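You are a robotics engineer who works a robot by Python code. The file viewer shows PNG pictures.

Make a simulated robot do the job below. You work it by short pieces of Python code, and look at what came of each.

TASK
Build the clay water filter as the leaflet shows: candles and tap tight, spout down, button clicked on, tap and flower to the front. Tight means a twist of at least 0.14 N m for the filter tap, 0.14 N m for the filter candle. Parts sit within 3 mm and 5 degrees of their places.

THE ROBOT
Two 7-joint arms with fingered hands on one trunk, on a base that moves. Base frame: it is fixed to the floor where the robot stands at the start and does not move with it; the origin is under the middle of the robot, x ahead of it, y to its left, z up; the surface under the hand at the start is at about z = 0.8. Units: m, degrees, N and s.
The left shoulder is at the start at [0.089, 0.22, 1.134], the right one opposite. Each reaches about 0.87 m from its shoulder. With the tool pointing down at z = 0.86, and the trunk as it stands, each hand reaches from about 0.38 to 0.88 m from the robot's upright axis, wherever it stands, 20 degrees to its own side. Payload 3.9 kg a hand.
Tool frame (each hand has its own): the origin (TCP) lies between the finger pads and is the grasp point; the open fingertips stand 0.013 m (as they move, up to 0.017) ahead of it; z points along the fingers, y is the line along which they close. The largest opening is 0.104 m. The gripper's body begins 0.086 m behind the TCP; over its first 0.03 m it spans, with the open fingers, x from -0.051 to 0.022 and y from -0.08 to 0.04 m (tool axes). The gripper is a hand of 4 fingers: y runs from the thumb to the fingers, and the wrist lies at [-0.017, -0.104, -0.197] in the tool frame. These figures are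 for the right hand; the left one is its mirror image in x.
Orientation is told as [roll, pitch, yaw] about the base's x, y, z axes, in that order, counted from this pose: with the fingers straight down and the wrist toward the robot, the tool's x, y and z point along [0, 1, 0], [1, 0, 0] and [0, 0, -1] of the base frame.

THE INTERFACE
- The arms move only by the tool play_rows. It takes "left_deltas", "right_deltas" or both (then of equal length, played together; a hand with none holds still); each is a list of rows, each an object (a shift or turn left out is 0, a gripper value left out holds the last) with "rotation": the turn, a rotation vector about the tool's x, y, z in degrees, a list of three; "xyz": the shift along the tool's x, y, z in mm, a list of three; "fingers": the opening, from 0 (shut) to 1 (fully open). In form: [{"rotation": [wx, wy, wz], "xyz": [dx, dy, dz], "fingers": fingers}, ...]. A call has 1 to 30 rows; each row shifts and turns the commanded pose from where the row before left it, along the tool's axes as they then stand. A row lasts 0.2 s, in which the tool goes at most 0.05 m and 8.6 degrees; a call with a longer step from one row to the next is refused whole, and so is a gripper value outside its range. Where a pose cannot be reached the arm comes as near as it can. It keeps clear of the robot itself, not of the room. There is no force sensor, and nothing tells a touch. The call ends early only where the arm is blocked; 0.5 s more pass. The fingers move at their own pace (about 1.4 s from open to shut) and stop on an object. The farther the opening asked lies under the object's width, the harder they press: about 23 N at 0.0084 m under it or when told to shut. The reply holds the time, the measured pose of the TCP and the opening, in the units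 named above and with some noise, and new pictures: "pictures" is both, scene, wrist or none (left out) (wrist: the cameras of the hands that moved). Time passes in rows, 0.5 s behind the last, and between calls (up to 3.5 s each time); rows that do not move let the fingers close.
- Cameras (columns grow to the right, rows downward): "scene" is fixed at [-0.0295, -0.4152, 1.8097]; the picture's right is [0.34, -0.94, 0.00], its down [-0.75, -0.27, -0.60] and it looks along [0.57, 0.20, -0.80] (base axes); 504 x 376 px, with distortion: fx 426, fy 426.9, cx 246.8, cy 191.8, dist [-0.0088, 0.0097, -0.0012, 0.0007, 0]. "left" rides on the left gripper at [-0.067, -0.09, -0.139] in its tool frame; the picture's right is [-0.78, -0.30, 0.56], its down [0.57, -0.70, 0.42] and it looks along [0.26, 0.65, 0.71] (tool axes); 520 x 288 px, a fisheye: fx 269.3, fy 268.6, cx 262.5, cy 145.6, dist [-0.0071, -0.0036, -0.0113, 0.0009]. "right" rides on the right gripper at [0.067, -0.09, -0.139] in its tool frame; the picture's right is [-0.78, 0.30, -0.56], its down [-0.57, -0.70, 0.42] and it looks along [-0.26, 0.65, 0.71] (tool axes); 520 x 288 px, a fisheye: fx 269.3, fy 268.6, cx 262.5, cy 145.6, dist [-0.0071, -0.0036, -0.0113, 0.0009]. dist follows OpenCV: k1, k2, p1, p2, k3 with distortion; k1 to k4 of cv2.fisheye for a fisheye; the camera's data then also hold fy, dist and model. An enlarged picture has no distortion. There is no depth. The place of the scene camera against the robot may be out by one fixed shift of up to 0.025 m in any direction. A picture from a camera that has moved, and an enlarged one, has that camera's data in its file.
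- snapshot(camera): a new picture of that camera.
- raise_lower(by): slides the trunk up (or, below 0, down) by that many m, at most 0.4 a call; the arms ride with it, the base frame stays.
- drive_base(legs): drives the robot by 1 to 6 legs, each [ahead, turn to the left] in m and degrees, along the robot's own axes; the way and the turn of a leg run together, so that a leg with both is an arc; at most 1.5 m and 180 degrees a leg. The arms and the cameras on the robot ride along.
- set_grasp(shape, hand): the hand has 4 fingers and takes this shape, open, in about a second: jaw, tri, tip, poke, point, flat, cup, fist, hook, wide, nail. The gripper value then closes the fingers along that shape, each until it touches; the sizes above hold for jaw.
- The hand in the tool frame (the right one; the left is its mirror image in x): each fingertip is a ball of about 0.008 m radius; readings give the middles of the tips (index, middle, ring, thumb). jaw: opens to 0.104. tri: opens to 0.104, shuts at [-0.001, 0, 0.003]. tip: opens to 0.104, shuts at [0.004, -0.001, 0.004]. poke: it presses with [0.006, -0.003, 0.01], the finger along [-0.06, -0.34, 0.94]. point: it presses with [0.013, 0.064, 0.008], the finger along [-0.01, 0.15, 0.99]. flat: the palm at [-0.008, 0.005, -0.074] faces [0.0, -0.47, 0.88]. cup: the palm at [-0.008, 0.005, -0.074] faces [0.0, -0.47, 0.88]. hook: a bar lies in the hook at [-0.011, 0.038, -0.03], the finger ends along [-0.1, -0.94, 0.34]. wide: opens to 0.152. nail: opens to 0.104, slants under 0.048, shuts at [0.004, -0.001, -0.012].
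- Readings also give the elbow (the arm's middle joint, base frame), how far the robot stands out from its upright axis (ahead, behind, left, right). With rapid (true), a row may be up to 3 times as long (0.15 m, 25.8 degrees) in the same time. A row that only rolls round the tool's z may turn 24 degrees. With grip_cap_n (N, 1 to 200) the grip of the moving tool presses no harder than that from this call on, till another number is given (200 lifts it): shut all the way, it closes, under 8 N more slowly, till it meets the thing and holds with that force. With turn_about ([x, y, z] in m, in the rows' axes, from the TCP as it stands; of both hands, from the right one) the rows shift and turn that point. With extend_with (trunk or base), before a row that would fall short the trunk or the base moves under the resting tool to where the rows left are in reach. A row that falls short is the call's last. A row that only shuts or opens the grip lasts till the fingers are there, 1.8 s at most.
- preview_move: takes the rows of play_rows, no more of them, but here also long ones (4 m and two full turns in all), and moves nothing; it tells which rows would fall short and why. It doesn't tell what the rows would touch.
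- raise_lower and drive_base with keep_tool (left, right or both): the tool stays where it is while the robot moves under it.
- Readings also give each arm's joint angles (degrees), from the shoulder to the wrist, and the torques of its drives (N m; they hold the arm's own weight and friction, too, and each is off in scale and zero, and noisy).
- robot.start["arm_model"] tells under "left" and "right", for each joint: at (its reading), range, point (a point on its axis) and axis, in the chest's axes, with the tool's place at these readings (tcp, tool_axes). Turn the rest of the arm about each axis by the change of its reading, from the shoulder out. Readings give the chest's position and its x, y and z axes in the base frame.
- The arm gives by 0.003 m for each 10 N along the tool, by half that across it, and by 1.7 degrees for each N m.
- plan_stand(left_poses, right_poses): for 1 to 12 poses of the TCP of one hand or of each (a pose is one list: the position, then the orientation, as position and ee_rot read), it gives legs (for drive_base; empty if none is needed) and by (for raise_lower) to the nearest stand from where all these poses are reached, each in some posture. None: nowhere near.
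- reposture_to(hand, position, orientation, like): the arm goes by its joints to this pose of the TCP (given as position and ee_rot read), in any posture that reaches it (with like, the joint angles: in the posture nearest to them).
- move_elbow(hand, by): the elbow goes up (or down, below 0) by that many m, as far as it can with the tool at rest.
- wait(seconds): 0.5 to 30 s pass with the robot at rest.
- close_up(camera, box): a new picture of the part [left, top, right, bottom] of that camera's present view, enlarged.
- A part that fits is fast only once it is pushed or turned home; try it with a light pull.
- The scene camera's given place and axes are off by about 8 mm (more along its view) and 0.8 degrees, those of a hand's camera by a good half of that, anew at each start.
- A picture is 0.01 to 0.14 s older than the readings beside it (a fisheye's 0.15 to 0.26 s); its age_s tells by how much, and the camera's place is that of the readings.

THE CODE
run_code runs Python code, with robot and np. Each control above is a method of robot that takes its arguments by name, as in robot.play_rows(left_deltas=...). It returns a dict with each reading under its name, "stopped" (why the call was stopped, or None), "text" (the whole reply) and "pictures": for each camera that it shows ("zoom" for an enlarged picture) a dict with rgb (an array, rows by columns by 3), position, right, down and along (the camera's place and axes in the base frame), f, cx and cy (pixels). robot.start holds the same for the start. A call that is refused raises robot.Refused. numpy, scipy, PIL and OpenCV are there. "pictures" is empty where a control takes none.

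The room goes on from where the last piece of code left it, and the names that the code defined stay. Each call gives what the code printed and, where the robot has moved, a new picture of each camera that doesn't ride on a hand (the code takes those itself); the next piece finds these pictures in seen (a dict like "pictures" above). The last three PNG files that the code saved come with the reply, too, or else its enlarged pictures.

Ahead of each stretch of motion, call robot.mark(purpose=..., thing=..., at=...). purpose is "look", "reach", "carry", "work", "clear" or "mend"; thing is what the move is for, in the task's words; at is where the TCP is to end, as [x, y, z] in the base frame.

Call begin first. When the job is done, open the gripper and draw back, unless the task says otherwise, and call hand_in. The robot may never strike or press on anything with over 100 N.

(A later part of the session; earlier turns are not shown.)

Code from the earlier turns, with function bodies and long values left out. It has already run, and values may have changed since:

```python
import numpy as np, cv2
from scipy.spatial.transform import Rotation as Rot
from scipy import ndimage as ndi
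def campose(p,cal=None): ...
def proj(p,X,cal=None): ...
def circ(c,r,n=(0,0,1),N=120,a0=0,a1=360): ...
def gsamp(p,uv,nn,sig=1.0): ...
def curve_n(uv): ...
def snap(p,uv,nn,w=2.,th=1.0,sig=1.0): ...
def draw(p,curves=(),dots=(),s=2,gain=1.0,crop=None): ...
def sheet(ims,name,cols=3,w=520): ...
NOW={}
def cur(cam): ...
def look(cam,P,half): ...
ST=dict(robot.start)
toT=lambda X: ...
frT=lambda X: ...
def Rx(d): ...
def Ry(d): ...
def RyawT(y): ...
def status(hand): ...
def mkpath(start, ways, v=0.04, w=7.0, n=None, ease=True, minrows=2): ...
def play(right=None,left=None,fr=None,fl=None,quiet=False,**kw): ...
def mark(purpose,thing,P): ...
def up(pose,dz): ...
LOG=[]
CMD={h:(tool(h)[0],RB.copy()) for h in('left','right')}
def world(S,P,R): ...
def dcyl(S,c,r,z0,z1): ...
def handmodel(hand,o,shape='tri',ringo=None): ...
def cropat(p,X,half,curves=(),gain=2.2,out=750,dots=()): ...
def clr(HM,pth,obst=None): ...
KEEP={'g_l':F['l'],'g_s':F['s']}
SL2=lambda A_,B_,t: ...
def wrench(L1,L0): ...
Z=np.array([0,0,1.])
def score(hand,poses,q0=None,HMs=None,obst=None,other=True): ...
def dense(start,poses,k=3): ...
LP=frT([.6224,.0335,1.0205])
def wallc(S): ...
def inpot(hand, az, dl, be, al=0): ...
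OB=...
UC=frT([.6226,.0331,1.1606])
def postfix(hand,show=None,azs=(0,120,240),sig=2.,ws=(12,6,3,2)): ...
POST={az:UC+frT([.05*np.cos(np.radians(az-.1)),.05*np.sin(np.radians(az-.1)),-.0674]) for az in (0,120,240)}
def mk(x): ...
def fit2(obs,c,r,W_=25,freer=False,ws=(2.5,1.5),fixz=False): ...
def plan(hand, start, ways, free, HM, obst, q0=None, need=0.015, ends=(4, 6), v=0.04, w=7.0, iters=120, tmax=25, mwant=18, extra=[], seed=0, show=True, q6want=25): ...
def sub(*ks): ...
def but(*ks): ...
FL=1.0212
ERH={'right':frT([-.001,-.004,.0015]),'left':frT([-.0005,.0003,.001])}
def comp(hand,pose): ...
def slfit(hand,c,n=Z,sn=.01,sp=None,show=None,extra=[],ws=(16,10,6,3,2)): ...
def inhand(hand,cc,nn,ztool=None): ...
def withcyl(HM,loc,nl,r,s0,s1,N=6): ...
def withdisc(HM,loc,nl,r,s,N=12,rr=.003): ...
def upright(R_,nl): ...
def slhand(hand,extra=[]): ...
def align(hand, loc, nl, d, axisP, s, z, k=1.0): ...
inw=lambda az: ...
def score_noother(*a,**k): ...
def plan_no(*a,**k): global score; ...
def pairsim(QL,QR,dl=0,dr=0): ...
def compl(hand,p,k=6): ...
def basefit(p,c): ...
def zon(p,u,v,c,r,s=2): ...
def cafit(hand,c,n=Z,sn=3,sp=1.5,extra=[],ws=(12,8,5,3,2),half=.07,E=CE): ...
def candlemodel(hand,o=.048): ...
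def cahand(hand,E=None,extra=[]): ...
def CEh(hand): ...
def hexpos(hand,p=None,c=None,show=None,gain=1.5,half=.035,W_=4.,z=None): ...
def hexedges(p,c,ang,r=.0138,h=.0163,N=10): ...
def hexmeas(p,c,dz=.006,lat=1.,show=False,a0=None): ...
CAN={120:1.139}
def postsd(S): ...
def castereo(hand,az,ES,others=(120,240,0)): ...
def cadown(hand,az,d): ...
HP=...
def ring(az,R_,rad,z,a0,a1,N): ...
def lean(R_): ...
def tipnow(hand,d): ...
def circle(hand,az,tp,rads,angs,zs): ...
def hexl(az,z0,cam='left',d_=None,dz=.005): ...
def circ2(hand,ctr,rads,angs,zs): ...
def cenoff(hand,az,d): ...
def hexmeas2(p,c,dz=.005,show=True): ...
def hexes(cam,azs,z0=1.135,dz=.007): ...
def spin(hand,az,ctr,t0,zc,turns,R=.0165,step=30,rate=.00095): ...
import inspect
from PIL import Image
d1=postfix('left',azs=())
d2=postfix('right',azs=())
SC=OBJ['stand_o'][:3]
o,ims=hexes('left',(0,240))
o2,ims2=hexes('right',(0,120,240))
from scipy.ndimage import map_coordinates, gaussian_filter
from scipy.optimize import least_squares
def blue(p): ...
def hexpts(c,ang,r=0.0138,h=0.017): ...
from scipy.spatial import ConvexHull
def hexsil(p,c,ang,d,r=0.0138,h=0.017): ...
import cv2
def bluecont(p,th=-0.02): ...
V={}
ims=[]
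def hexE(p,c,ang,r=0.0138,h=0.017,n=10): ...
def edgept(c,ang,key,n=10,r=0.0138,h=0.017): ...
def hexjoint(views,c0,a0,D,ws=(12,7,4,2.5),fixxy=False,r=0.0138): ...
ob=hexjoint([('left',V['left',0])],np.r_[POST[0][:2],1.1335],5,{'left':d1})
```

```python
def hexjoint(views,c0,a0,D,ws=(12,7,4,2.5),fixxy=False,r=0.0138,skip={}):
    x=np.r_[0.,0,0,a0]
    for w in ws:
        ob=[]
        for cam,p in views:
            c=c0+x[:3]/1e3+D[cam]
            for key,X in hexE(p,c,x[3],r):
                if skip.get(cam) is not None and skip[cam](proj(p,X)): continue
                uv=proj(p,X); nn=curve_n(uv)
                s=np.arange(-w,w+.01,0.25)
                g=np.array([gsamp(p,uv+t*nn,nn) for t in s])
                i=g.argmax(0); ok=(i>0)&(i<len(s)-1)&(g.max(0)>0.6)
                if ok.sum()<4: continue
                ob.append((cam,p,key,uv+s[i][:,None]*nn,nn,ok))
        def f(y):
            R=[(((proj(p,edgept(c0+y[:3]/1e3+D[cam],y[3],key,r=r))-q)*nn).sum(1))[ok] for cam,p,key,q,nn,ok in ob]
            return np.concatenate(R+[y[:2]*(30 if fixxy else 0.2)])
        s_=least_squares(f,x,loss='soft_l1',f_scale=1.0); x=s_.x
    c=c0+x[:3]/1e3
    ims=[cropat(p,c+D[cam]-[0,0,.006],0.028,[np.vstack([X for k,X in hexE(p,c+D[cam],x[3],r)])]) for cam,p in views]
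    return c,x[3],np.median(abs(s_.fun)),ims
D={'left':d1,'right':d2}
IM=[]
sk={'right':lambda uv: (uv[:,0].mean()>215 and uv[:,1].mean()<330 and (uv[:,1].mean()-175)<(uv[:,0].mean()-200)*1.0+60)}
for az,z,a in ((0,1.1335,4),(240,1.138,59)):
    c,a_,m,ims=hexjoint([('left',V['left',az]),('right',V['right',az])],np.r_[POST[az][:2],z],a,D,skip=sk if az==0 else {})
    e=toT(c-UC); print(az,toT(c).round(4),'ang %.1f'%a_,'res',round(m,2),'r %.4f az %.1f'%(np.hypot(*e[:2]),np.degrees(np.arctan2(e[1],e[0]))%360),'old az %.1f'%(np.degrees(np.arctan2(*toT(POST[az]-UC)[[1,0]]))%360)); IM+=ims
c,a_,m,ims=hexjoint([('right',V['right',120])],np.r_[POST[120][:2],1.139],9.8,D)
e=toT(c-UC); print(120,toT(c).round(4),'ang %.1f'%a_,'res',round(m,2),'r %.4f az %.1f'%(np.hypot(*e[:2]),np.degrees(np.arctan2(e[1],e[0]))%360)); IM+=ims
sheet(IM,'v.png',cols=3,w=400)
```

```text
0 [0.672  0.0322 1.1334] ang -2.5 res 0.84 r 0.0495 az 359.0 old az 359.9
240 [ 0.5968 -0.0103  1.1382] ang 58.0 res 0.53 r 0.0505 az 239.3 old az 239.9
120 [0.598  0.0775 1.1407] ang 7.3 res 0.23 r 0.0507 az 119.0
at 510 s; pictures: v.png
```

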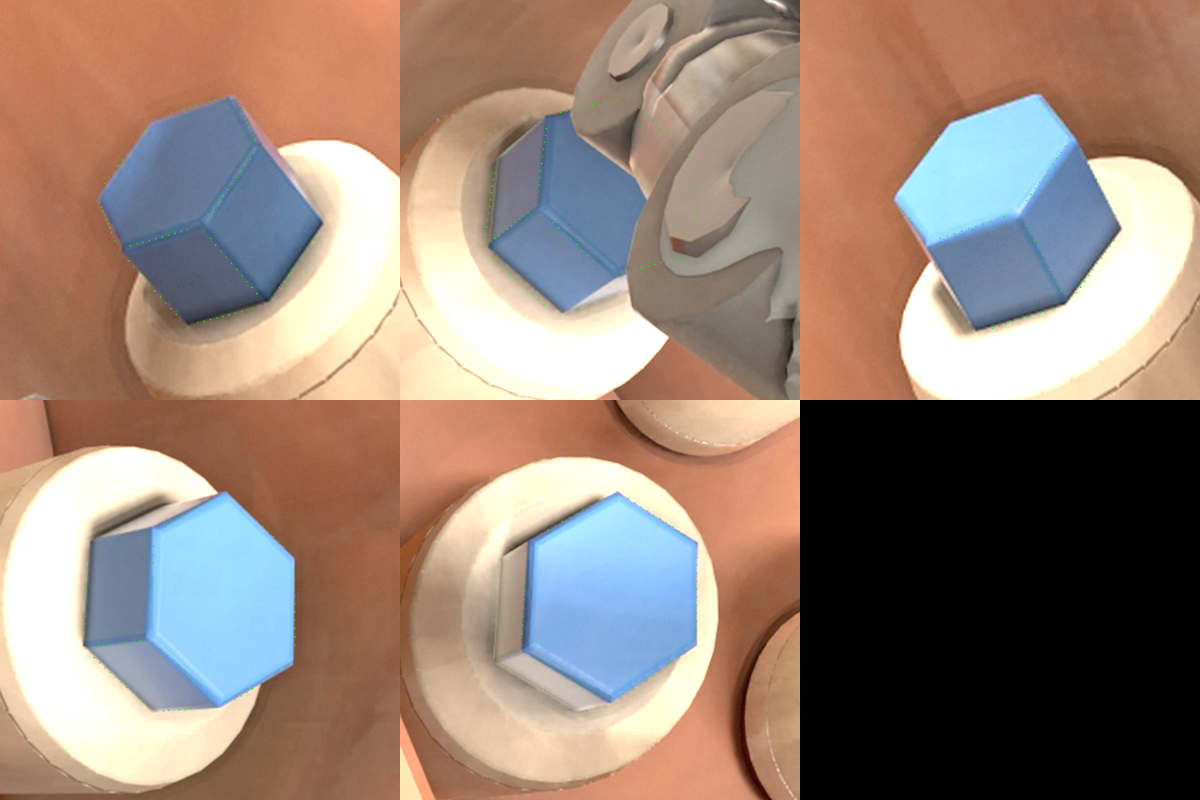

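```python
print(CAN, type(HP), np.shape(HP))
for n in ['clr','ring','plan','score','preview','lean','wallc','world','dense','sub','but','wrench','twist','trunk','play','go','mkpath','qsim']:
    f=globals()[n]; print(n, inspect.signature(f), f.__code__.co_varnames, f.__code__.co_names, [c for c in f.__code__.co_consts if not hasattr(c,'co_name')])
f=OB['posts']; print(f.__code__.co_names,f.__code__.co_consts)
f=OB['pots']; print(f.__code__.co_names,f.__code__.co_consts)
print(ERH)
```

```text
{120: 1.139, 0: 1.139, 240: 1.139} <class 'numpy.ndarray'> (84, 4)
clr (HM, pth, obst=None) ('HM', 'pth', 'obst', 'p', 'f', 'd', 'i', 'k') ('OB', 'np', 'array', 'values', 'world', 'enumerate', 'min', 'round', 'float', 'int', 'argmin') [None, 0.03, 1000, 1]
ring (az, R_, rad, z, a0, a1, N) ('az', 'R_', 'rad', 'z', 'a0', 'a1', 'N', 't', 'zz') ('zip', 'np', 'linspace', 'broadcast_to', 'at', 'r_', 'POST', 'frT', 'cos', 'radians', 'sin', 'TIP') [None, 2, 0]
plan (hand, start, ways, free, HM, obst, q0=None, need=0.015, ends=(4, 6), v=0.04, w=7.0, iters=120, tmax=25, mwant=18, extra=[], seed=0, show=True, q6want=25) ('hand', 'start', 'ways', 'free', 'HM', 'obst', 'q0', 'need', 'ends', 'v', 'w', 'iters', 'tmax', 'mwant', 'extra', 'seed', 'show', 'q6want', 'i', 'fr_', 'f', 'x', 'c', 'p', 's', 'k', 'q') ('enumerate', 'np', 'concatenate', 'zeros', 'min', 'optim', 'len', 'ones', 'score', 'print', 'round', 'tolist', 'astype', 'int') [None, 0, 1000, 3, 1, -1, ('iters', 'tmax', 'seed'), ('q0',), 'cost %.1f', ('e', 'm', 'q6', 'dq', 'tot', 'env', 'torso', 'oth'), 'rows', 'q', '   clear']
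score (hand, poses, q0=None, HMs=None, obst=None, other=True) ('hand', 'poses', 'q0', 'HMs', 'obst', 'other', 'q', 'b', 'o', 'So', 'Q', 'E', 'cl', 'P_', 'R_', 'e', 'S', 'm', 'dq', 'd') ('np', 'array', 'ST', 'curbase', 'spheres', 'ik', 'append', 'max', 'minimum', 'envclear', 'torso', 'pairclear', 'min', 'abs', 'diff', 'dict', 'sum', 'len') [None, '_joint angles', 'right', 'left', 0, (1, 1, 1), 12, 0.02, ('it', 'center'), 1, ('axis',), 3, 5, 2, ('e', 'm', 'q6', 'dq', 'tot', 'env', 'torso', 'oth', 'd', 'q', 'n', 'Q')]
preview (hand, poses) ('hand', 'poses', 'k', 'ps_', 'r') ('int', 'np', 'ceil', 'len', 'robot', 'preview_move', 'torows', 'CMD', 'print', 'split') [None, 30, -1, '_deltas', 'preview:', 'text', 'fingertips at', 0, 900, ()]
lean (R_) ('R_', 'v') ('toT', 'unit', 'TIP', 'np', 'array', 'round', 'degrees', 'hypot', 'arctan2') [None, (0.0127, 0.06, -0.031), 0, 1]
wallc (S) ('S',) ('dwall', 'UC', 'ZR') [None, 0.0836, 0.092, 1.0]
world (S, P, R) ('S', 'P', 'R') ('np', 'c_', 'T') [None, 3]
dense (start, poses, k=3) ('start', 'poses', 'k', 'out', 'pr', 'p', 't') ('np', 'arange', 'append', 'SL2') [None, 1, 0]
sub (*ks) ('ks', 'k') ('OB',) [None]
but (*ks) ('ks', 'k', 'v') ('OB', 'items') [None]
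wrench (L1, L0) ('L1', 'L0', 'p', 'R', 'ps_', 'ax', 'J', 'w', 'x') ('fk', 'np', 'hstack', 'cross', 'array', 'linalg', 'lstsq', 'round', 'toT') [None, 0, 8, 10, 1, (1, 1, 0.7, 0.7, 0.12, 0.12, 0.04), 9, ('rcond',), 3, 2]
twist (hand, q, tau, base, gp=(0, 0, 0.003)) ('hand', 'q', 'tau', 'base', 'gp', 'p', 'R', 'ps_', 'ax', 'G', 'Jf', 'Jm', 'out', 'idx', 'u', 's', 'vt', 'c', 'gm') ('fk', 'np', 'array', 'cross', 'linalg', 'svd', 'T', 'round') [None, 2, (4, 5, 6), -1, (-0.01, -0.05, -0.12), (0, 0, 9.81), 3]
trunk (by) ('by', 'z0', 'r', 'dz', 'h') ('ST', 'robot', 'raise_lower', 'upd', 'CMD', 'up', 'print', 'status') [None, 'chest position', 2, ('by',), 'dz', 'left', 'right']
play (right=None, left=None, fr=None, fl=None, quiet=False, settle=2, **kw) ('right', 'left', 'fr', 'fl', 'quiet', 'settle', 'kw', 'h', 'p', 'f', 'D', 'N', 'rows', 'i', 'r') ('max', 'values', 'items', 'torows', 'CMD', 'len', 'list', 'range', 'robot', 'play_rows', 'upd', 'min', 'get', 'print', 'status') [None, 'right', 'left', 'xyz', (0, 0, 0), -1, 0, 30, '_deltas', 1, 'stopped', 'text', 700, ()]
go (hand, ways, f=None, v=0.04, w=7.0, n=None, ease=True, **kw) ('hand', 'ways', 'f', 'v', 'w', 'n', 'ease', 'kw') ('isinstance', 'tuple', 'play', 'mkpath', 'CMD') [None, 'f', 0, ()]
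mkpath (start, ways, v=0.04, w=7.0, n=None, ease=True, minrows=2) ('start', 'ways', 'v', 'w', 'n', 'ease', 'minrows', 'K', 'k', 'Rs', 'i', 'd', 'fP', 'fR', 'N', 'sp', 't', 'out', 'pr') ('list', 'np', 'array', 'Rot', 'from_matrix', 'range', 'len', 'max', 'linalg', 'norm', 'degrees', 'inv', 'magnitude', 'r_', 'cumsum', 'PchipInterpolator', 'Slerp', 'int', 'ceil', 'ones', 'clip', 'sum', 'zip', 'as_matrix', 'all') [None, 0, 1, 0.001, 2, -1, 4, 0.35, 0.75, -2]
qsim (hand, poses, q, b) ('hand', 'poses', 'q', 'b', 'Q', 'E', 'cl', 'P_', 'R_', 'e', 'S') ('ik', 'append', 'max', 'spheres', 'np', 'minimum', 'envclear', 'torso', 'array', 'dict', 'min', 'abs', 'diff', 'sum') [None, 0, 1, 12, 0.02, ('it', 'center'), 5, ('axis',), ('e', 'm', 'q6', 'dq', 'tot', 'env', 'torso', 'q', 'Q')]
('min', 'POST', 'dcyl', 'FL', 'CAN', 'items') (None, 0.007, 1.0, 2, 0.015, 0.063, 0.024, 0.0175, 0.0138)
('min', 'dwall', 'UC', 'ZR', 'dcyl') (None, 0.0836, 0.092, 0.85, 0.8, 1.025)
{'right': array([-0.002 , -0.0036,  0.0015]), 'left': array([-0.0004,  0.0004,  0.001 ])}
at 510 s; pictures: none, as the robot has not moved
```

```python
for az in POST:
    POST[az]=np.r_[(UC+frT([0.0502*np.cos(np.radians(az-0.8)),0.0502*np.sin(np.radians(az-0.8)),0]))[:2],1.0932]
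CAN[0]=1.1335
def others(az):
    def f(S):
        return np.min([np.minimum(dcyl(S,POST[k],0.024,FL+0.015,CAN[k]-0.0175),dcyl(S,POST[k],0.0138,1.0,CAN[k])) for k in POST if k!=az],axis=0)
    return f
def body(az): return lambda S: dcyl(S,POST[az],0.024,1.03,CAN[az]-0.0195)
S=world(HP,*CMD['right']); print(np.shape(OB['posts'](S)), np.shape(dcyl(S,POST[0],0.024,1.03,1.1)))
for psi in (80,90,98,110):
  for al,be in ((4,3),(8,3),(0,3)):
    R_=RyawT(psi)@Rx(al)@Ry(be)
    pth=ring(120,R_,0.0165,1.1295,0,360,25)
    print(psi,al,be,lean(R_),clr(HP,pth,{'pots':OB['pots'],'oth':others(120),'body':body(120)}))
```

```text
() ()
80 4 3 [  4. -35.] {'pots': (5.9, 8), 'oth': (13.8, 16), 'body': (3.2, 0)}
80 8 3 [ 4. 24.] {'pots': (4.9, 8), 'oth': (17.9, 16), 'body': (3.0, 0)}
80 0 3 [  7. -68.] {'pots': (5.9, 15), 'oth': (9.7, 15), 'body': (3.5, 0)}
90 4 3 [  4. -25.] {'pots': (5.6, 8), 'oth': (15.6, 15), 'body': (3.2, 0)}
90 8 3 [ 4. 34.] {'pots': (4.4, 8), 'oth': (19.9, 15), 'body': (3.0, 0)}
90 0 3 [  7. -58.] {'pots': (5.9, 8), 'oth': (11.1, 15), 'body': (3.5, 0)}
98 4 3 [  4. -17.] {'pots': (5.3, 8), 'oth': (16.8, 18), 'body': (3.2, 0)}
98 8 3 [ 4. 42.] {'pots': (4.1, 8), 'oth': (20.7, 18), 'body': (3.0, 0)}
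98 0 3 [  7. -50.] {'pots': (5.7, 8), 'oth': (12.8, 18), 'body': (3.5, 0)}
110 4 3 [ 4. -5.] {'pots': (5.0, 8), 'oth': (18.1, 17), 'body': (3.2, 0)}
110 8 3 [ 4. 54.] {'pots': (3.7, 8), 'oth': (21.9, 17), 'body': (3.0, 0)}
110 0 3 [  7. -38.] {'pots': (5.5, 8), 'oth': (14.3, 17), 'body': (3.5, 0)}
at 510 s; pictures: none, as the robot has not moved
```

```python
for psi in (75,85,95):
    R_=RyawT(psi)@Rx(4)@Ry(3)
    e=ring(120,R_,0.0245,1.1345,psi+110,psi+110,1)[0]
    pre=up(e,0.022)
    mid=(0.5*(CMD['right'][0]+pre[0])+np.array([0,0,0.014]),SL2(CMD['right'],pre,0.55)[1])
    pth=mkpath(CMD['right'],[mid,pre],v=0.04,w=7.5)
    full=pth+[e]+ring(120,R_,0.0165,1.1295,psi+110,psi+110-360,13)
    s=score('right',full)
    print(psi,len(pth),{k:(np.round(v,3) if k!='Q' else None) for k,v in s.items()})
    print(clr(HP,dense(CMD['right'],pth+[e]),sub('pots','posts')))
```

```text
Traceback (most recent call last):
  File "code305", line 5, in <module>
    mid=(0.5*(CMD['right'][0]+pre[0])+np.array([0,0,0.014]),SL2(CMD['right'],pre,0.55)[1])
                                                            ~~~^^^^^^^^^^^^^^^^^^^^^^^
  File "code89", line 3, in <lambda>
    SL2=lambda A_,B_,t:Slerp([0,1],Rot.from_matrix([A_,B_]))(t).as_matrix()
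                                   ~~~~~~~~~~~~~~~^^^^^^^^^
ValueError: setting an array element with a sequence. The requested array has an inhomogeneous shape after 3 dimensions. The detected shape was (2, 2, 3) + inhomogeneous part.
at 510 s; pictures: none, as the robot has not moved
```

```python
def SP(s): return {k:(np.round(v,3).tolist() if k!='Q' else None) for k,v in s.items() if k!='Q'}
for psi in (75,85,95):
    R_=RyawT(psi)@Rx(4)@Ry(3)
    e=ring(120,R_,0.0245,1.1345,psi+110,psi+110,1)[0]
    pre=up(e,0.022)
    mid=(0.5*(CMD['right'][0]+pre[0])+np.array([0,0,0.014]),SL2(CMD['right'][1],pre[1],0.55))
    pth=mkpath(CMD['right'],[mid,pre],v=0.04,w=7.5)
    full=pth+[e]+ring(120,R_,0.0165,1.1295,psi+110,psi+110-360,13)
    s=score('right',full)
    print(psi,len(pth),SP(s))
    print(clr(HP,dense(CMD['right'],pth+[e]),sub('pots','posts')))
```

```text
75 15 {'e': 0.0, 'm': 25.499, 'q6': 43.158, 'dq': 12.107, 'tot': 341.107, 'env': 0.172, 'torso': 0.185, 'oth': 0.065, 'd': 1, 'q': [71.206, 70.738, -77.312, 110.341, 96.871, -44.937, -9.302], 'n': 29}
{'pots': (9.4, 46), 'posts': (1.1, 47)}
85 16 {'e': 0.0, 'm': 27.378, 'q6': 44.57, 'dq': 12.539, 'tot': 379.79, 'env': 0.179, 'torso': 0.185, 'oth': 0.065, 'd': 1, 'q': [69.27, 67.011, -72.381, 102.868, 105.505, -51.752, -26.644], 'n': 30}
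{'pots': (12.3, 49), 'posts': (1.1, 50)}
95 18 {'e': 0.0, 'm': 28.83, 'q6': 45.377, 'dq': 12.11, 'tot': 417.527, 'env': 0.185, 'torso': 0.185, 'oth': 0.065, 'd': 1, 'q': [67.88, 62.138, -67.916, 94.615, 110.398, -60.057, -41.059], 'n': 32}
{'pots': (15.5, 55), 'posts': (1.1, 56)}
at 510 s; pictures: none, as the robot has not moved
```

```python
psi=85; R120=RyawT(psi)@Rx(4)@Ry(3)
e=ring(120,R120,0.026,1.1345,psi+110,psi+110,1)[0]
pre=comp('right',up(e,0.018))
mid=(0.5*(CMD['right'][0]+pre[0])+np.array([0,0,0.016]),SL2(CMD['right'][1],pre[1],0.55))
pth=mkpath(CMD['right'],[mid,pre],v=0.04,w=7.5)
print(clr(HP,dense(CMD['right'],pth),sub('pots','posts')))
mark('reach','filter candle (left front), hex head',pre[0])
play(right=pth)
NOW.clear()
d=postfix('right',azs=())
print('tip',toT(tipnow('right',d)).round(4),'post',toT(POST[120]).round(4))
o,ims=hexes('right',(120,240))
p=cur('right'); 
sheet(ims+[draw(p,[circ(UC,0.092)],dots=[tipnow('right',np.zeros(3))],s=2,gain=1.6)],'v.png',cols=3,w=500)
```

```text
{'pots': (9.8, 47), 'posts': (8.4, 46)}
right t 513.6 T [0.5803 0.0073 1.1564] err(mm,T) [-1.1 -3.1  2.2] rot(T) [-0.25 -0.29 -0.17] open 0.0963 
   q [76.1, 70.4, -77.9, 106.6, 108.9, -50.0, -25.0] tau [15.14, 5.27, 8.87, -1.86, -0.56, 0.42, 0.15] elbow [ 0.38 -0.35  1.43] chest 1.396
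pot seen shifted by (T mm) [ 0.5 -2.  -0.5] [(137, 0.08)]
tip [0.5726 0.0731 1.1533] post [0.5981 0.0769 1.0932]
Traceback (most recent call last):
  File "code287", line 28, in hexes
    p=look(cam,np.r_[POST[az][:2],z0-.008],.03); z,ang,im,sd=hexmeas2(p,np.r_[POST[az][:2],z0]+d_,dz); out[az]=(z-d_[2],ang); ims.append(im)
                                                             ~~~~~~~~^^^^^^^^^^^^^^^^^^^^^^^^^^^^^^^^
  File "code287", line 9, in hexmeas2
    x=np.array(max(([z,ang,0.] for z in np.arange(-dz*1000,dz*1000+1e-6,.6) for ang in np.arange(0,60,3.)),key=sc))
               ~~~^^^^^^^^^^^^^^^^^^^^^^^^^^^^^^^^^^^^^^^^^^^^^^^^^^^^^^^^^^^^^^^^^^^^^^^^^^^^^^^^^^^^^^^^^^^^^^^^
  File "code287", line 7, in sc
    U=[proj(p,E) for E in hexedges(p,c+[0,0,x[0]/1000]+side*x[2]/1000,x[1])]; uv=np.vstack(U); nn=np.vstack([curve_n(u) for u in U])
                          ~~~~~~~~^^^^^^^^^^^^^^^^^^^^^^^^^^^^^^^^^^^^^^^^^
  File "code271", line 4, in hexedges
    j=(i+1)%6; m=(B_[i]+B_[j])/2; nrm=(m-(c-[0,0,h])); vis.append(nrm@(o_-m)>0)
                                                                  ~~~^^~~~~~
ValueError: matmul: Input operand 1 has a mismatch in its core dimension 0, with gufunc signature (n?,k),(k,m?)->(n?,m?) (size 6 is different from 3)
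at 514 s; pictures: scene, 1459_zoom.png, 1460_zoom.png, 1461_zoom.png
```

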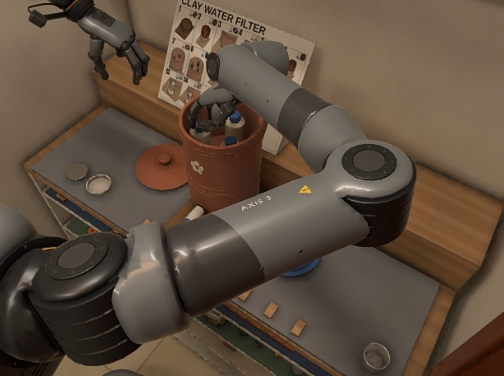

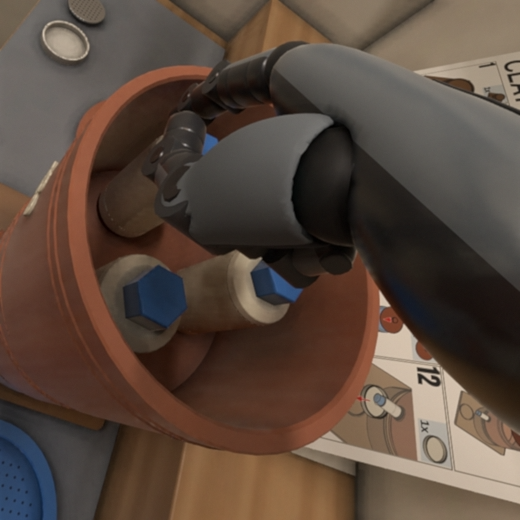

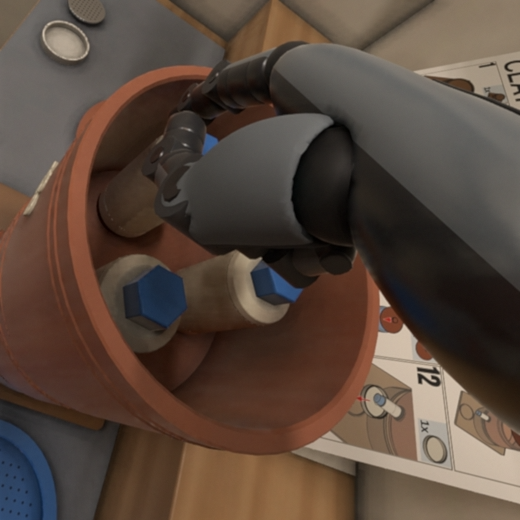

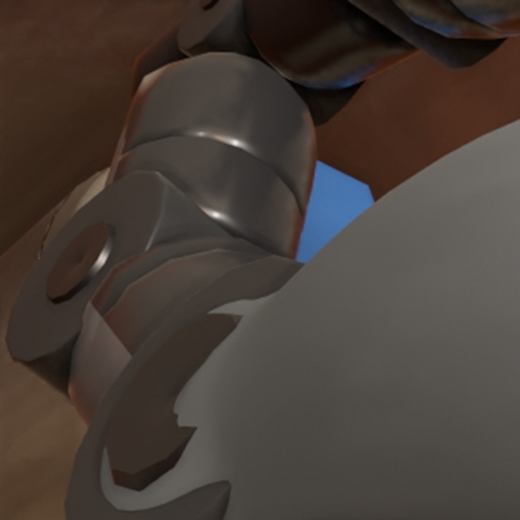

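```python
def los(o,X,S):
    v=X-o; L=np.linalg.norm(v); v/=L
    t=np.clip((S[:,:3]-o)@v,0,L); return (np.linalg.norm(S[:,:3]-(o+t[:,None]*v),axis=1)-S[:,3]).min()
osc=campose(cur('scene'))[0]; olf=campose(cur('left'))[0]
print(toT(osc),toT(olf))
X=np.r_[POST[120][:2],1.135]
for a in (60,30,0,-20,-45,-70,-95):
    P_,R_=ring(120,R120,0.0165,1.130,a,a,1)[0]; S=world(HP,P_,R_)
    orr=P_+R_@np.array([0.067,-0.09,-0.139])
    print(a,'scene %.1f right %.1f'%(1e3*los(osc,X,S),1e3*los(orr,X,S)))
p=look('scene',np.r_[UC[:2],1.15],0.11); draw(p,[circ(UC,0.092)],s=2,gain=1.8).save('v.png')
```

```text
[ 0.0819 -0.3991  1.7991] [0.4682 0.3036 1.3568]
60 scene 5.8 right -7.8
30 scene 10.3 right -7.8
0 scene 9.0 right -7.8
-20 scene 7.9 right -7.8
-45 scene 6.6 right -7.8
-70 scene 4.9 right -7.8
-95 scene 0.7 right -7.8
at 514 s; pictures: v.png
```

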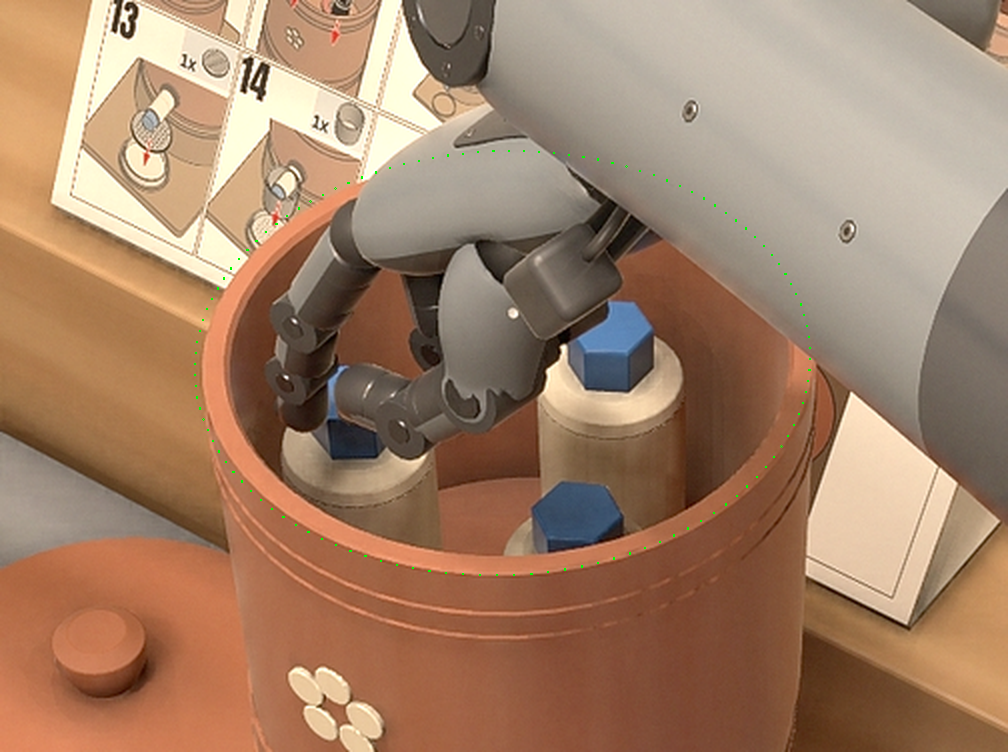

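```python
def hexfit1(p,c0,d,dz=0.006,r=0.0138,lat=1.5,keys=None):
    o=campose(p)[0]; side=np.cross(Z,c0-o); side/=np.linalg.norm(side)
    def sc(x):
        E=hexE(p,c0+d+[0,0,x[0]/1e3]+side*x[2]/1e3,x[1],r,n=6); U=[proj(p,X) for k,X in E]
        uv=np.vstack(U); nn=np.vstack([curve_n(u) for u in U])
        return np.minimum(gsamp(p,uv,nn),4).mean()
    G=[(z,a,s) for z in np.arange(-dz*1e3,dz*1e3+.01,0.6) for a in np.arange(0,60,4.) for s in (-lat*0.5,0,lat*0.5)]
    x=np.array(max(G,key=sc))
    for w in (3,2,1.5):
        ob=[]
        for key,X in hexE(p,c0+d+[0,0,x[0]/1e3]+side*x[2]/1e3,x[1],r):
            uv=proj(p,X); nn=curve_n(uv); s=np.arange(-w,w+.01,0.25)
            g=np.array([gsamp(p,uv+t*nn,nn) for t in s]); i=g.argmax(0); ok=(i>0)&(i<len(s)-1)&(g.max(0)>0.6)
            if ok.sum()>=3: ob.append((key,uv+s[i][:,None]*nn,nn,ok))
        f=lambda y: np.concatenate([(((proj(p,edgept(c0+d+[0,0,y[0]/1e3]+side*y[2]/1e3,y[1],key,r=r))-q)*nn).sum(1))[ok] for key,q,nn,ok in ob]+[[y[2]*0.3]])
        x=least_squares(f,x,loss='soft_l1',f_scale=0.7).x
    c=c0+d+[0,0,x[0]/1e3]+side*x[2]/1e3
    im=cropat(p,c-[0,0,.008],0.03,[np.vstack([X for k,X in hexE(p,c,x[1],r)])])
    return c0[2]+x[0]/1e3,x[1]%60,x[2],im
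def hexs(cam,azs,d=None,dz=0.004,z0=None):
    NOW.pop(cam,None)
    if d is None: d=postfix(cam,azs=())
    out={}; ims=[]
    for az in azs:
        c0=np.r_[POST[az][:2],CAN[az] if z0 is None else z0]
        p=look(cam,c0-[0,0,.008],0.03)
        z,a,s,im=hexfit1(p,c0,d,dz); out[az]=(z,a); ims.append(im); print(cam,'hex',az,'z %.4f ang %.1f side %.1f'%(z,a,s))
    return out,ims
CAN[120]=CAN[240]=1.1385
dS=postfix('scene',azs=())
o,ims=hexs('scene',(0,240),dS)
dl=postfix('left',azs=())
tp=tipnow('right',d)
for cam,dd in (('scene',dS),('left',dl)):
    p=look(cam,tp,0.04); v=campose(p)[0]-tp
    ims.append(cropat(p,tp+dd,0.035,[circ(tp+dd,0.007,v/np.linalg.norm(v),N=40)]))
sheet(ims,'v.png',cols=2,w=500)
```

```text
pot seen shifted by (T mm) [ 1.  -1.5 -0.2] [(129, 0.06)]
scene hex 0 z 1.1331 ang 59.2 side -0.2
scene hex 240 z 1.1388 ang 57.1 side 0.7
pot seen shifted by (T mm) [ 0.7 -1.6 -1.8] [(153, 0.11)]
at 514 s; pictures: v.png
```

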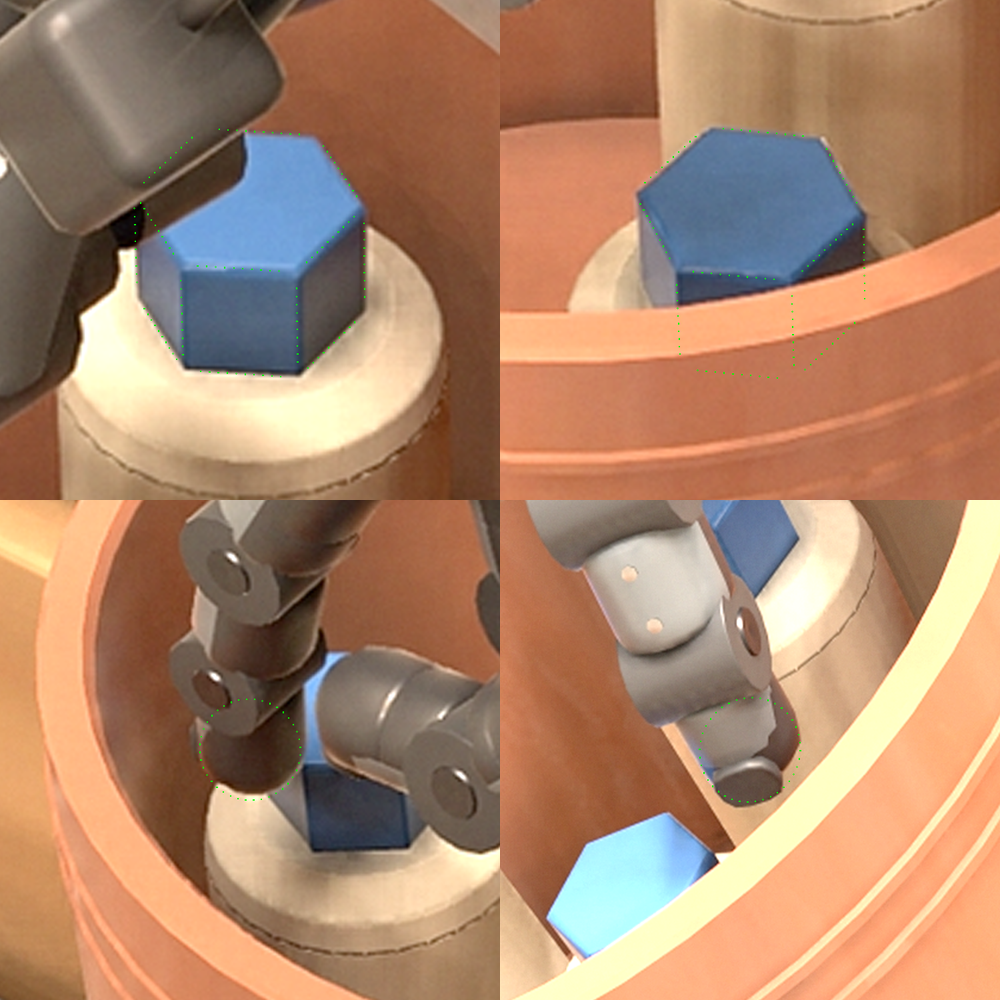

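```python
ctr=cenoff('right',120,d); print(toT(ctr))
zc=1.1387
angs=[195,195,195,180,155,125,95,65,35,15]
rads=[0.026,0.026,0.0255,0.021,0.0175,0.0165,0.0165,0.0165,0.0165,0.0165]
zs=[1.147,1.139,zc-0.005]+[zc-0.005]*7
ps_=circ2('right',ctr,rads,angs,zs)
print([toT(p[0]).round(4).tolist() for p in ps_[:3]],toT(CMD['right'][0]))
mark('work','filter candle (left front): spin it down its thread',ps_[-1][0])
play(right=ps_)
print(ST['right_fingertips'][0], toT(tipnow('right',d)-POST[120]).round(4))
o,ims=hexs('scene',(120,),dS,dz=0.003)
p=look('scene',np.r_[UC[:2],1.15],0.11)
sheet(ims+[draw(p,s=2,gain=1.8)],'v.png',cols=2,w=500)
```

```text
[0.6069 0.0142 0.0009]
[[0.5818, 0.0075, 1.1479], [0.5818, 0.0075, 1.1399], [0.5823, 0.0076, 1.1346]] [0.5814 0.0104 1.1542]
right t 516.3 T [0.6222 0.0166 1.1373] err(mm,T) [-0.7 -1.9  2.8] rot(T) [-0.23 -0.22 -0.39] open 0.0001 
   q [75.6, 62.6, -77.6, 93.8, 110.8, -51.9, -31.0] tau [15.48, 7.43, 7.65, -0.77, -0.42, -0.44, -0.01] elbow [ 0.4  -0.32  1.42] chest 1.3947
[0.0132, 0.0627, -0.0002] [0.0166 0.0055 0.0411]
scene hex 120 z 1.1383 ang 24.1 side -0.4
at 517 s; pictures: scene, v.png
```

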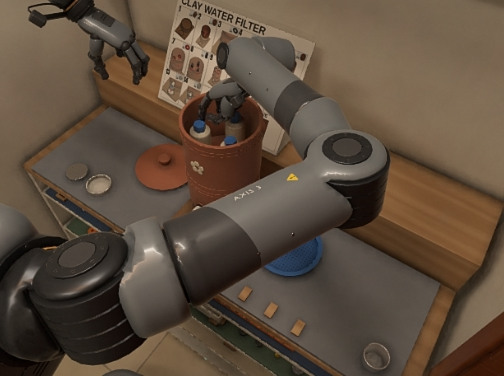

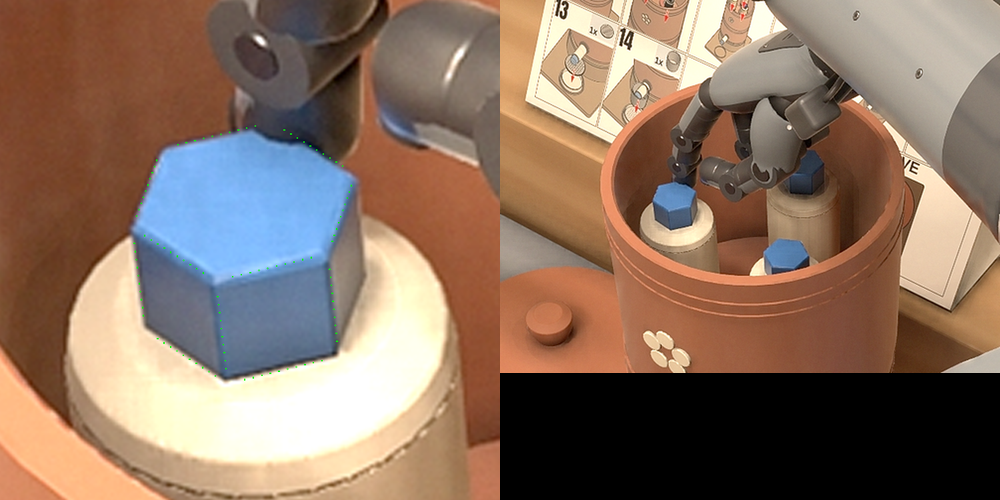

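```python
HIST=[o[120]]
def spin2(hand,az,ctr,t0,zc,deg,R=0.0165,step=30,rate=0.00095):
    N=int(round(deg/step)); angs=t0-deg/N*np.arange(1,N+1)
    zs=zc-0.0055-rate*(deg/360)*np.arange(1,N+1)/N
    play(**{hand:circ2(hand,ctr,[R]*N,angs,zs)},quiet=True)
    print(ST[hand+'_fingertips'][0],'tau',ST[hand+'_joint torques'])
IM=[]
for k in range(2):
    spin2('right',120,ctr,15,HIST[-1][0],360)
    o,ims=hexs('scene',(120,),dS,dz=0.002,z0=HIST[-1][0]-0.001); HIST.append(o[120]); IM+=ims
sheet(IM,'v.png',cols=2,w=400)
```

```text
[0.0134, 0.0649, -0.0013] tau [14.85, 7.81, 7.18, -0.5, -0.45, -0.64, -0.08]
scene hex 120 z 1.1373 ang 23.7 side -0.6
[0.0126, 0.0664, -0.0025] tau [15.19, 7.62, 8.17, -1.43, -0.48, -0.29, -0.1]
scene hex 120 z 1.1361 ang 24.6 side -0.5
at 525 s; pictures: scene, v.png
```

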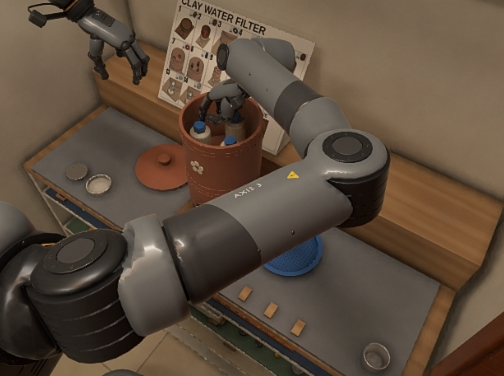

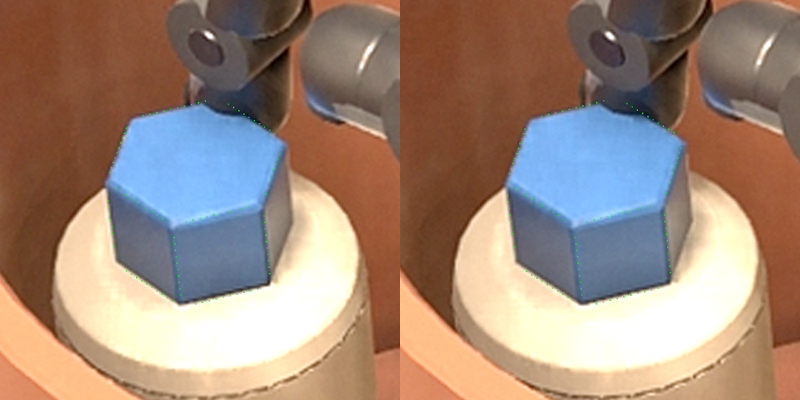

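```python
IM=[]
for k in range(2):
    if HIST[-1][0]<1.1347: break
    spin2('right',120,ctr,15,HIST[-1][0],360)
    o,ims=hexs('scene',(120,),dS,dz=0.002,z0=HIST[-1][0]-0.001); HIST.append(o[120]); IM+=ims
o2,ims=hexs('scene',(0,240),dS); IM+=ims
sheet(IM,'v.png',cols=2,w=400)
```

```text
[0.0128, 0.0639, -0.0004] tau [15.56, 7.53, 7.56, -0.72, -0.44, -0.58, 0.0]
scene hex 120 z 1.1347 ang 26.3 side -0.5
[0.0133, 0.0653, -0.0013] tau [15.46, 7.89, 7.11, -0.97, -0.58, -0.76, -0.09]
scene hex 120 z 1.1342 ang 32.5 side -0.6
scene hex 0 z 1.1335 ang 60.0 side -0.1
scene hex 240 z 1.1390 ang 56.9 side 0.6
at 532 s; pictures: scene, v.png
```

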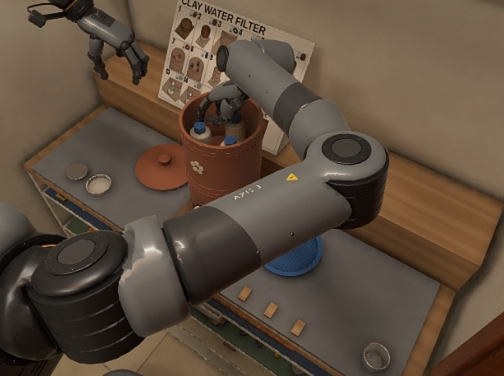

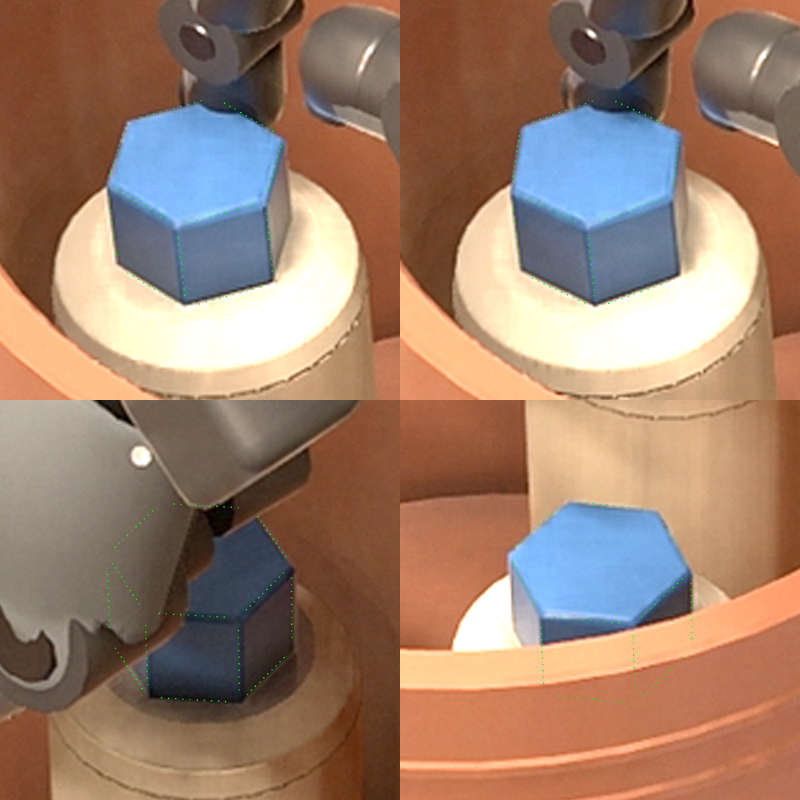

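```python
print(toT(inpot('right',120,0,0)[:,1]),toT(inpot('right',120,0,15)[:,2]),toT(inpot('left',240,0,15)[:,1]),toT(inpot('left',240,0,15)[:,2]))
f=handmodel; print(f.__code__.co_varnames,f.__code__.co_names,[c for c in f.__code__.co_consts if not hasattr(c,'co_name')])
print(np.round(handmodel('right',0.048),4)[::3])
```

```text
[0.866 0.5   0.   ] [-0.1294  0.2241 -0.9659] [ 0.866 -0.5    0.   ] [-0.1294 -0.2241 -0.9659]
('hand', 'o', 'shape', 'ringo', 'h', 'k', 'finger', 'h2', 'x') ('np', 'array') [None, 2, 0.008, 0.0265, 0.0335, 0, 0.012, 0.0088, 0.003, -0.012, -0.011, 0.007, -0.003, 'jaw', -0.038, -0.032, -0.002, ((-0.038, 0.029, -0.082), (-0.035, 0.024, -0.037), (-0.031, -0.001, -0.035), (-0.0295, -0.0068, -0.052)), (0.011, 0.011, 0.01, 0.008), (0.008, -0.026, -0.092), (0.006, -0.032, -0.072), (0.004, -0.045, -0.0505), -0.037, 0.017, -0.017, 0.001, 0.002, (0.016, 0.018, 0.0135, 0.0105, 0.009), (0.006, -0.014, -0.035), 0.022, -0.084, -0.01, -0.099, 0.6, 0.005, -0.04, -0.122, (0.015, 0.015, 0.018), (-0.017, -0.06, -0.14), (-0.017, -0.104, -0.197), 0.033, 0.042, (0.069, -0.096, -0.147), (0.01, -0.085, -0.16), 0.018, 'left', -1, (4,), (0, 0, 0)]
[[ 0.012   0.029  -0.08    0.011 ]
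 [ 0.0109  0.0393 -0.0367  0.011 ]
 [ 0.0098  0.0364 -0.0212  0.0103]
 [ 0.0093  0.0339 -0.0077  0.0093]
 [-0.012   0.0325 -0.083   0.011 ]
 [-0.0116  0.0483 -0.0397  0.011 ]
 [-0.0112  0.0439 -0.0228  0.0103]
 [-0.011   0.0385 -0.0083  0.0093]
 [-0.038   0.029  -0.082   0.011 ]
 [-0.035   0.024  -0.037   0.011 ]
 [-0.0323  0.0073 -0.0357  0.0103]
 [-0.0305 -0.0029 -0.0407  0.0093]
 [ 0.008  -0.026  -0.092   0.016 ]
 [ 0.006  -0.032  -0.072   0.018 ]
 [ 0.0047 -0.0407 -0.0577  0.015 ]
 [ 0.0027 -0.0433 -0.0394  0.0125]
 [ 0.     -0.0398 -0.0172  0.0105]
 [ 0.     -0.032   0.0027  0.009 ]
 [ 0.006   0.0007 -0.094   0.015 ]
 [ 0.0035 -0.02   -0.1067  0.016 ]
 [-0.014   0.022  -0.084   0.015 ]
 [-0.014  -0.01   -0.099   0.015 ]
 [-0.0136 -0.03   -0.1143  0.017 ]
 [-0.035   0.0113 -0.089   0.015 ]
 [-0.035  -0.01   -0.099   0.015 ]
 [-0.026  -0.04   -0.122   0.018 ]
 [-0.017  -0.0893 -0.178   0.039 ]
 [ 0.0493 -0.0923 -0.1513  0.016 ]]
at 532 s; pictures: none, as the robot has not moved
```

```python
CAN[120]=1.1342; CAN[0]=1.1334; CAN[240]=1.1387
GP={'right':np.array([-0.001,-0.002,0.004]),'left':np.array([0.001,-0.002,0.004])}
def RzT(a): return Rot.from_euler('z',a,degrees=True).as_matrix()
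def gpose(hand,az,R0,zg,phi,gp=None):
    R_=RzT(phi)@R0; return (np.r_[POST[az][:2],zg]-R_@(GP[hand] if gp is None else gp),R_)
def strokerange(hand,az,R0,zg,HMs,need=0.003,phis=np.arange(-90,91,3.)):
    ot=others(az); c=[]
    for ph in phis:
        P_,R_=gpose(hand,az,R0,zg,ph)
        c.append(min(min(wallc(world(h,P_,R_)),ot(world(h,P_,R_))) for h in HMs))
    c=np.array(c); ok=c>=need; best=(0,0,0); i=0
    while i<len(ok):
        if ok[i]:
            j=i
            while j+1<len(ok) and ok[j+1]: j+=1
            if phis[j]-phis[i]>=best[0]: best=(phis[j]-phis[i],phis[i],phis[j])
            i=j+1
        else: i+=1
    return best,round(c.max()*1e3,1)
for nm,zg,w in (('body',1.100,0.048),('cap',1.108,0.048),('hex',1.127,0.025)):
    HMs=[handmodel('right',w),handmodel('right',w+0.008)]
    for be in (0,10,20,30):
        print(nm,'be',be,[ (al,strokerange('right',120,inpot('right',120,0,be,al),zg,HMs)) for al in (-8,0,8)])
```

```text
body be 0 [(-8, ((0, 0, 0), np.float64(-1.9))), (0, ((0, 0, 0), np.float64(-1.2))), (8, ((0, 0, 0), np.float64(-0.2)))]
body be 10 [(-8, ((np.float64(0.0), np.float64(3.0), np.float64(3.0)), np.float64(3.2))), (0, ((np.float64(6.0), np.float64(-6.0), np.float64(0.0)), np.float64(4.9))), (8, ((np.float64(12.0), np.float64(-21.0), np.float64(-9.0)), np.float64(6.2)))]
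body be 20 [(-8, ((np.float64(12.0), np.float64(-6.0), np.float64(6.0)), np.float64(5.7))), (0, ((np.float64(15.0), np.float64(-15.0), np.float64(0.0)), np.float64(5.9))), (8, ((np.float64(3.0), np.float64(-24.0), np.float64(-21.0)), np.float64(3.9)))]
body be 30 [(-8, ((np.float64(3.0), np.float64(-12.0), np.float64(-9.0)), np.float64(3.7))), (0, ((np.float64(0.0), np.float64(-18.0), np.float64(-18.0)), np.float64(4.1))), (8, ((0, 0, 0), np.float64(0.5)))]
cap be 0 [(-8, ((0, 0, 0), np.float64(-1.9))), (0, ((0, 0, 0), np.float64(-1.2))), (8, ((0, 0, 0), np.float64(0.9)))]
cap be 10 [(-8, ((np.float64(0.0), np.float64(3.0), np.float64(3.0)), np.float64(3.2))), (0, ((np.float64(6.0), np.float64(-6.0), np.float64(0.0)), np.float64(4.9))), (8, ((np.float64(12.0), np.float64(-21.0), np.float64(-9.0)), np.float64(6.3)))]
cap be 20 [(-8, ((np.float64(12.0), np.float64(-6.0), np.float64(6.0)), np.float64(5.7))), (0, ((np.float64(15.0), np.float64(-15.0), np.float64(0.0)), np.float64(8.4))), (8, ((np.float64(24.0), np.float64(-27.0), np.float64(-3.0)), np.float64(7.4)))]
cap be 30 [(-8, ((np.float64(15.0), np.float64(-12.0), np.float64(3.0)), np.float64(6.9))), (0, ((np.float64(15.0), np.float64(-24.0), np.float64(-9.0)), np.float64(6.1))), (8, ((np.float64(0.0), np.float64(-21.0), np.float64(-21.0)), np.float64(3.1)))]
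hex be 0 [(-8, ((0, 0, 0), np.float64(2.0))), (0, ((np.float64(0.0), np.float64(-9.0), np.float64(-9.0)), np.float64(3.2))), (8, ((np.float64(3.0), np.float64(-18.0), np.float64(-15.0)), np.float64(3.6)))]
hex be 10 [(-8, ((np.float64(15.0), np.float64(-3.0), np.float64(12.0)), np.float64(7.5))), (0, ((np.float64(21.0), np.float64(-18.0), np.float64(3.0)), np.float64(8.1))), (8, ((np.float64(24.0), np.float64(-30.0), np.float64(-6.0)), np.float64(8.8)))]
hex be 20 [(-8, ((np.float64(33.0), np.float64(-12.0), np.float64(21.0)), np.float64(10.6))), (0, ((np.float64(36.0), np.float64(-24.0), np.float64(12.0)), np.float64(12.6))), (8, ((np.float64(36.0), np.float64(-36.0), np.float64(0.0)), np.float64(13.5)))]
hex be 30 [(-8, ((np.float64(45.0), np.float64(-15.0), np.float64(30.0)), np.float64(12.8))), (0, ((np.float64(48.0), np.float64(-27.0), np.float64(21.0)), np.float64(13.3))), (8, ((np.float64(51.0), np.float64(-42.0), np.float64(9.0)), np.float64(13.0)))]
at 532 s; pictures: none, as the robot has not moved
```

```python
La=LOG[-1]
spin2('right',120,ctr,15,1.1342,255,rate=0.0004)
print(wrench(LOG[-1],La))
o,ims=hexs('scene',(120,),dS,dz=0.001,z0=1.1338)
o2,ims2=hexs('left',(120,),None,dz=0.001,z0=1.1338)
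sheet(ims+ims2,'v.png',cols=2,w=500)
```

```text
[0.0118, 0.0619, -0.0001] tau [17.52, 1.01, 10.97, -0.19, 0.01, 1.97, 0.28]
(array([0., 0., 0.]), array([0., 0., 0.]))
scene hex 120 z 1.1336 ang 39.6 side -1.1
pot seen shifted by (T mm) [ 1.8 -2.3 -4.4] [(53, 0.36)]
left hex 120 z 1.1343 ang 13.2 side 0.4
at 534 s; pictures: scene, v.png
```

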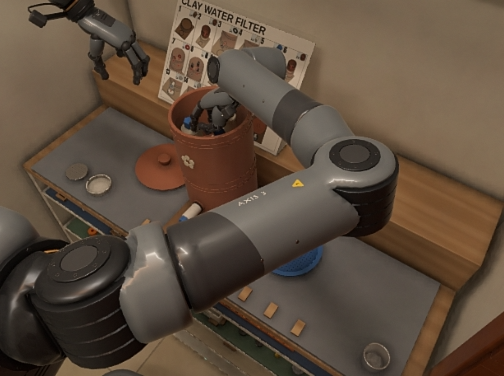

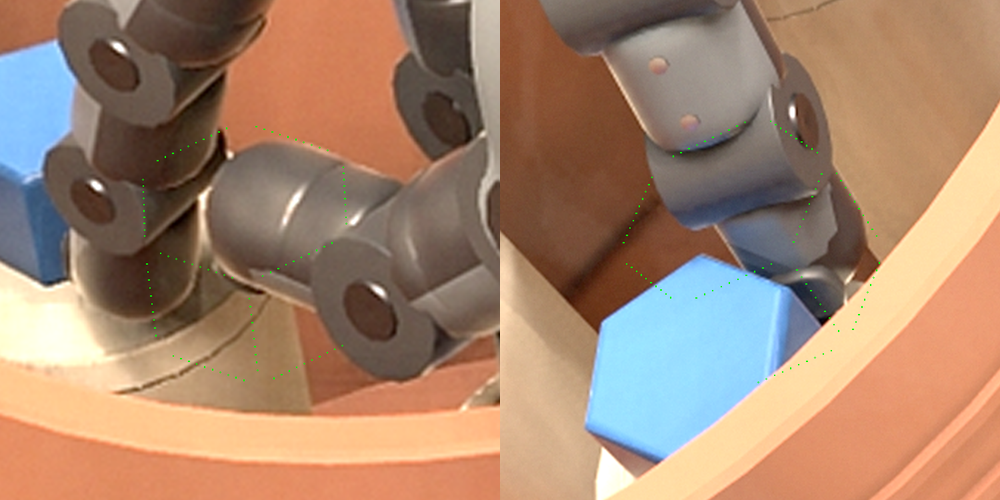

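```python
status('right')
pL=look('left',np.r_[UC[:2],1.02],0.2); pS=look('scene',np.r_[UC[:2],1.03],0.17)
cv=[circ(UC,0.092),circ(LP,0.0917),circ(SC,0.0886)]
a=draw(pL,cv,s=2,gain=1.8); b=draw(pS,cv,s=2,gain=1.8)
W=Image.new('RGB',(1040,a.height+b.height)); W.paste(a,(0,0)); W.paste(b,(0,a.height)); W.save('v.png')
print([ (l[0],l[1]) for l in LOG[-6:]])
Lr=[l for l in LOG if l[0]=='right']
print(wrench(Lr[-1],Lr[-2]))
print(toT(tipnow('right',d)-POST[120]))
```

```text
right t 534.0 T [0.5958 0.0204 1.1302] err(mm,T) [-2.9 -8.1  0.9] rot(T) [-0.16 -0.09  0.42] open 0.0962 
   q [75.5, 64.8, -79.3, 100.1, 108.7, -49.2, -27.5] tau [17.52, 1.01, 10.97, -0.19, 0.01, 1.97, 0.28] elbow [ 0.4  -0.33  1.42] chest 1.3953
[('right', 179), ('left', 179), ('right', 180), ('right', 181), ('right', 182), ('right', 187)]
(array([ 9.6, 17.2, -3.1]), array([-0.94,  1.35,  0.46]))
[-0.0108  0.0092  0.0341]
at 534 s; pictures: v.png
```

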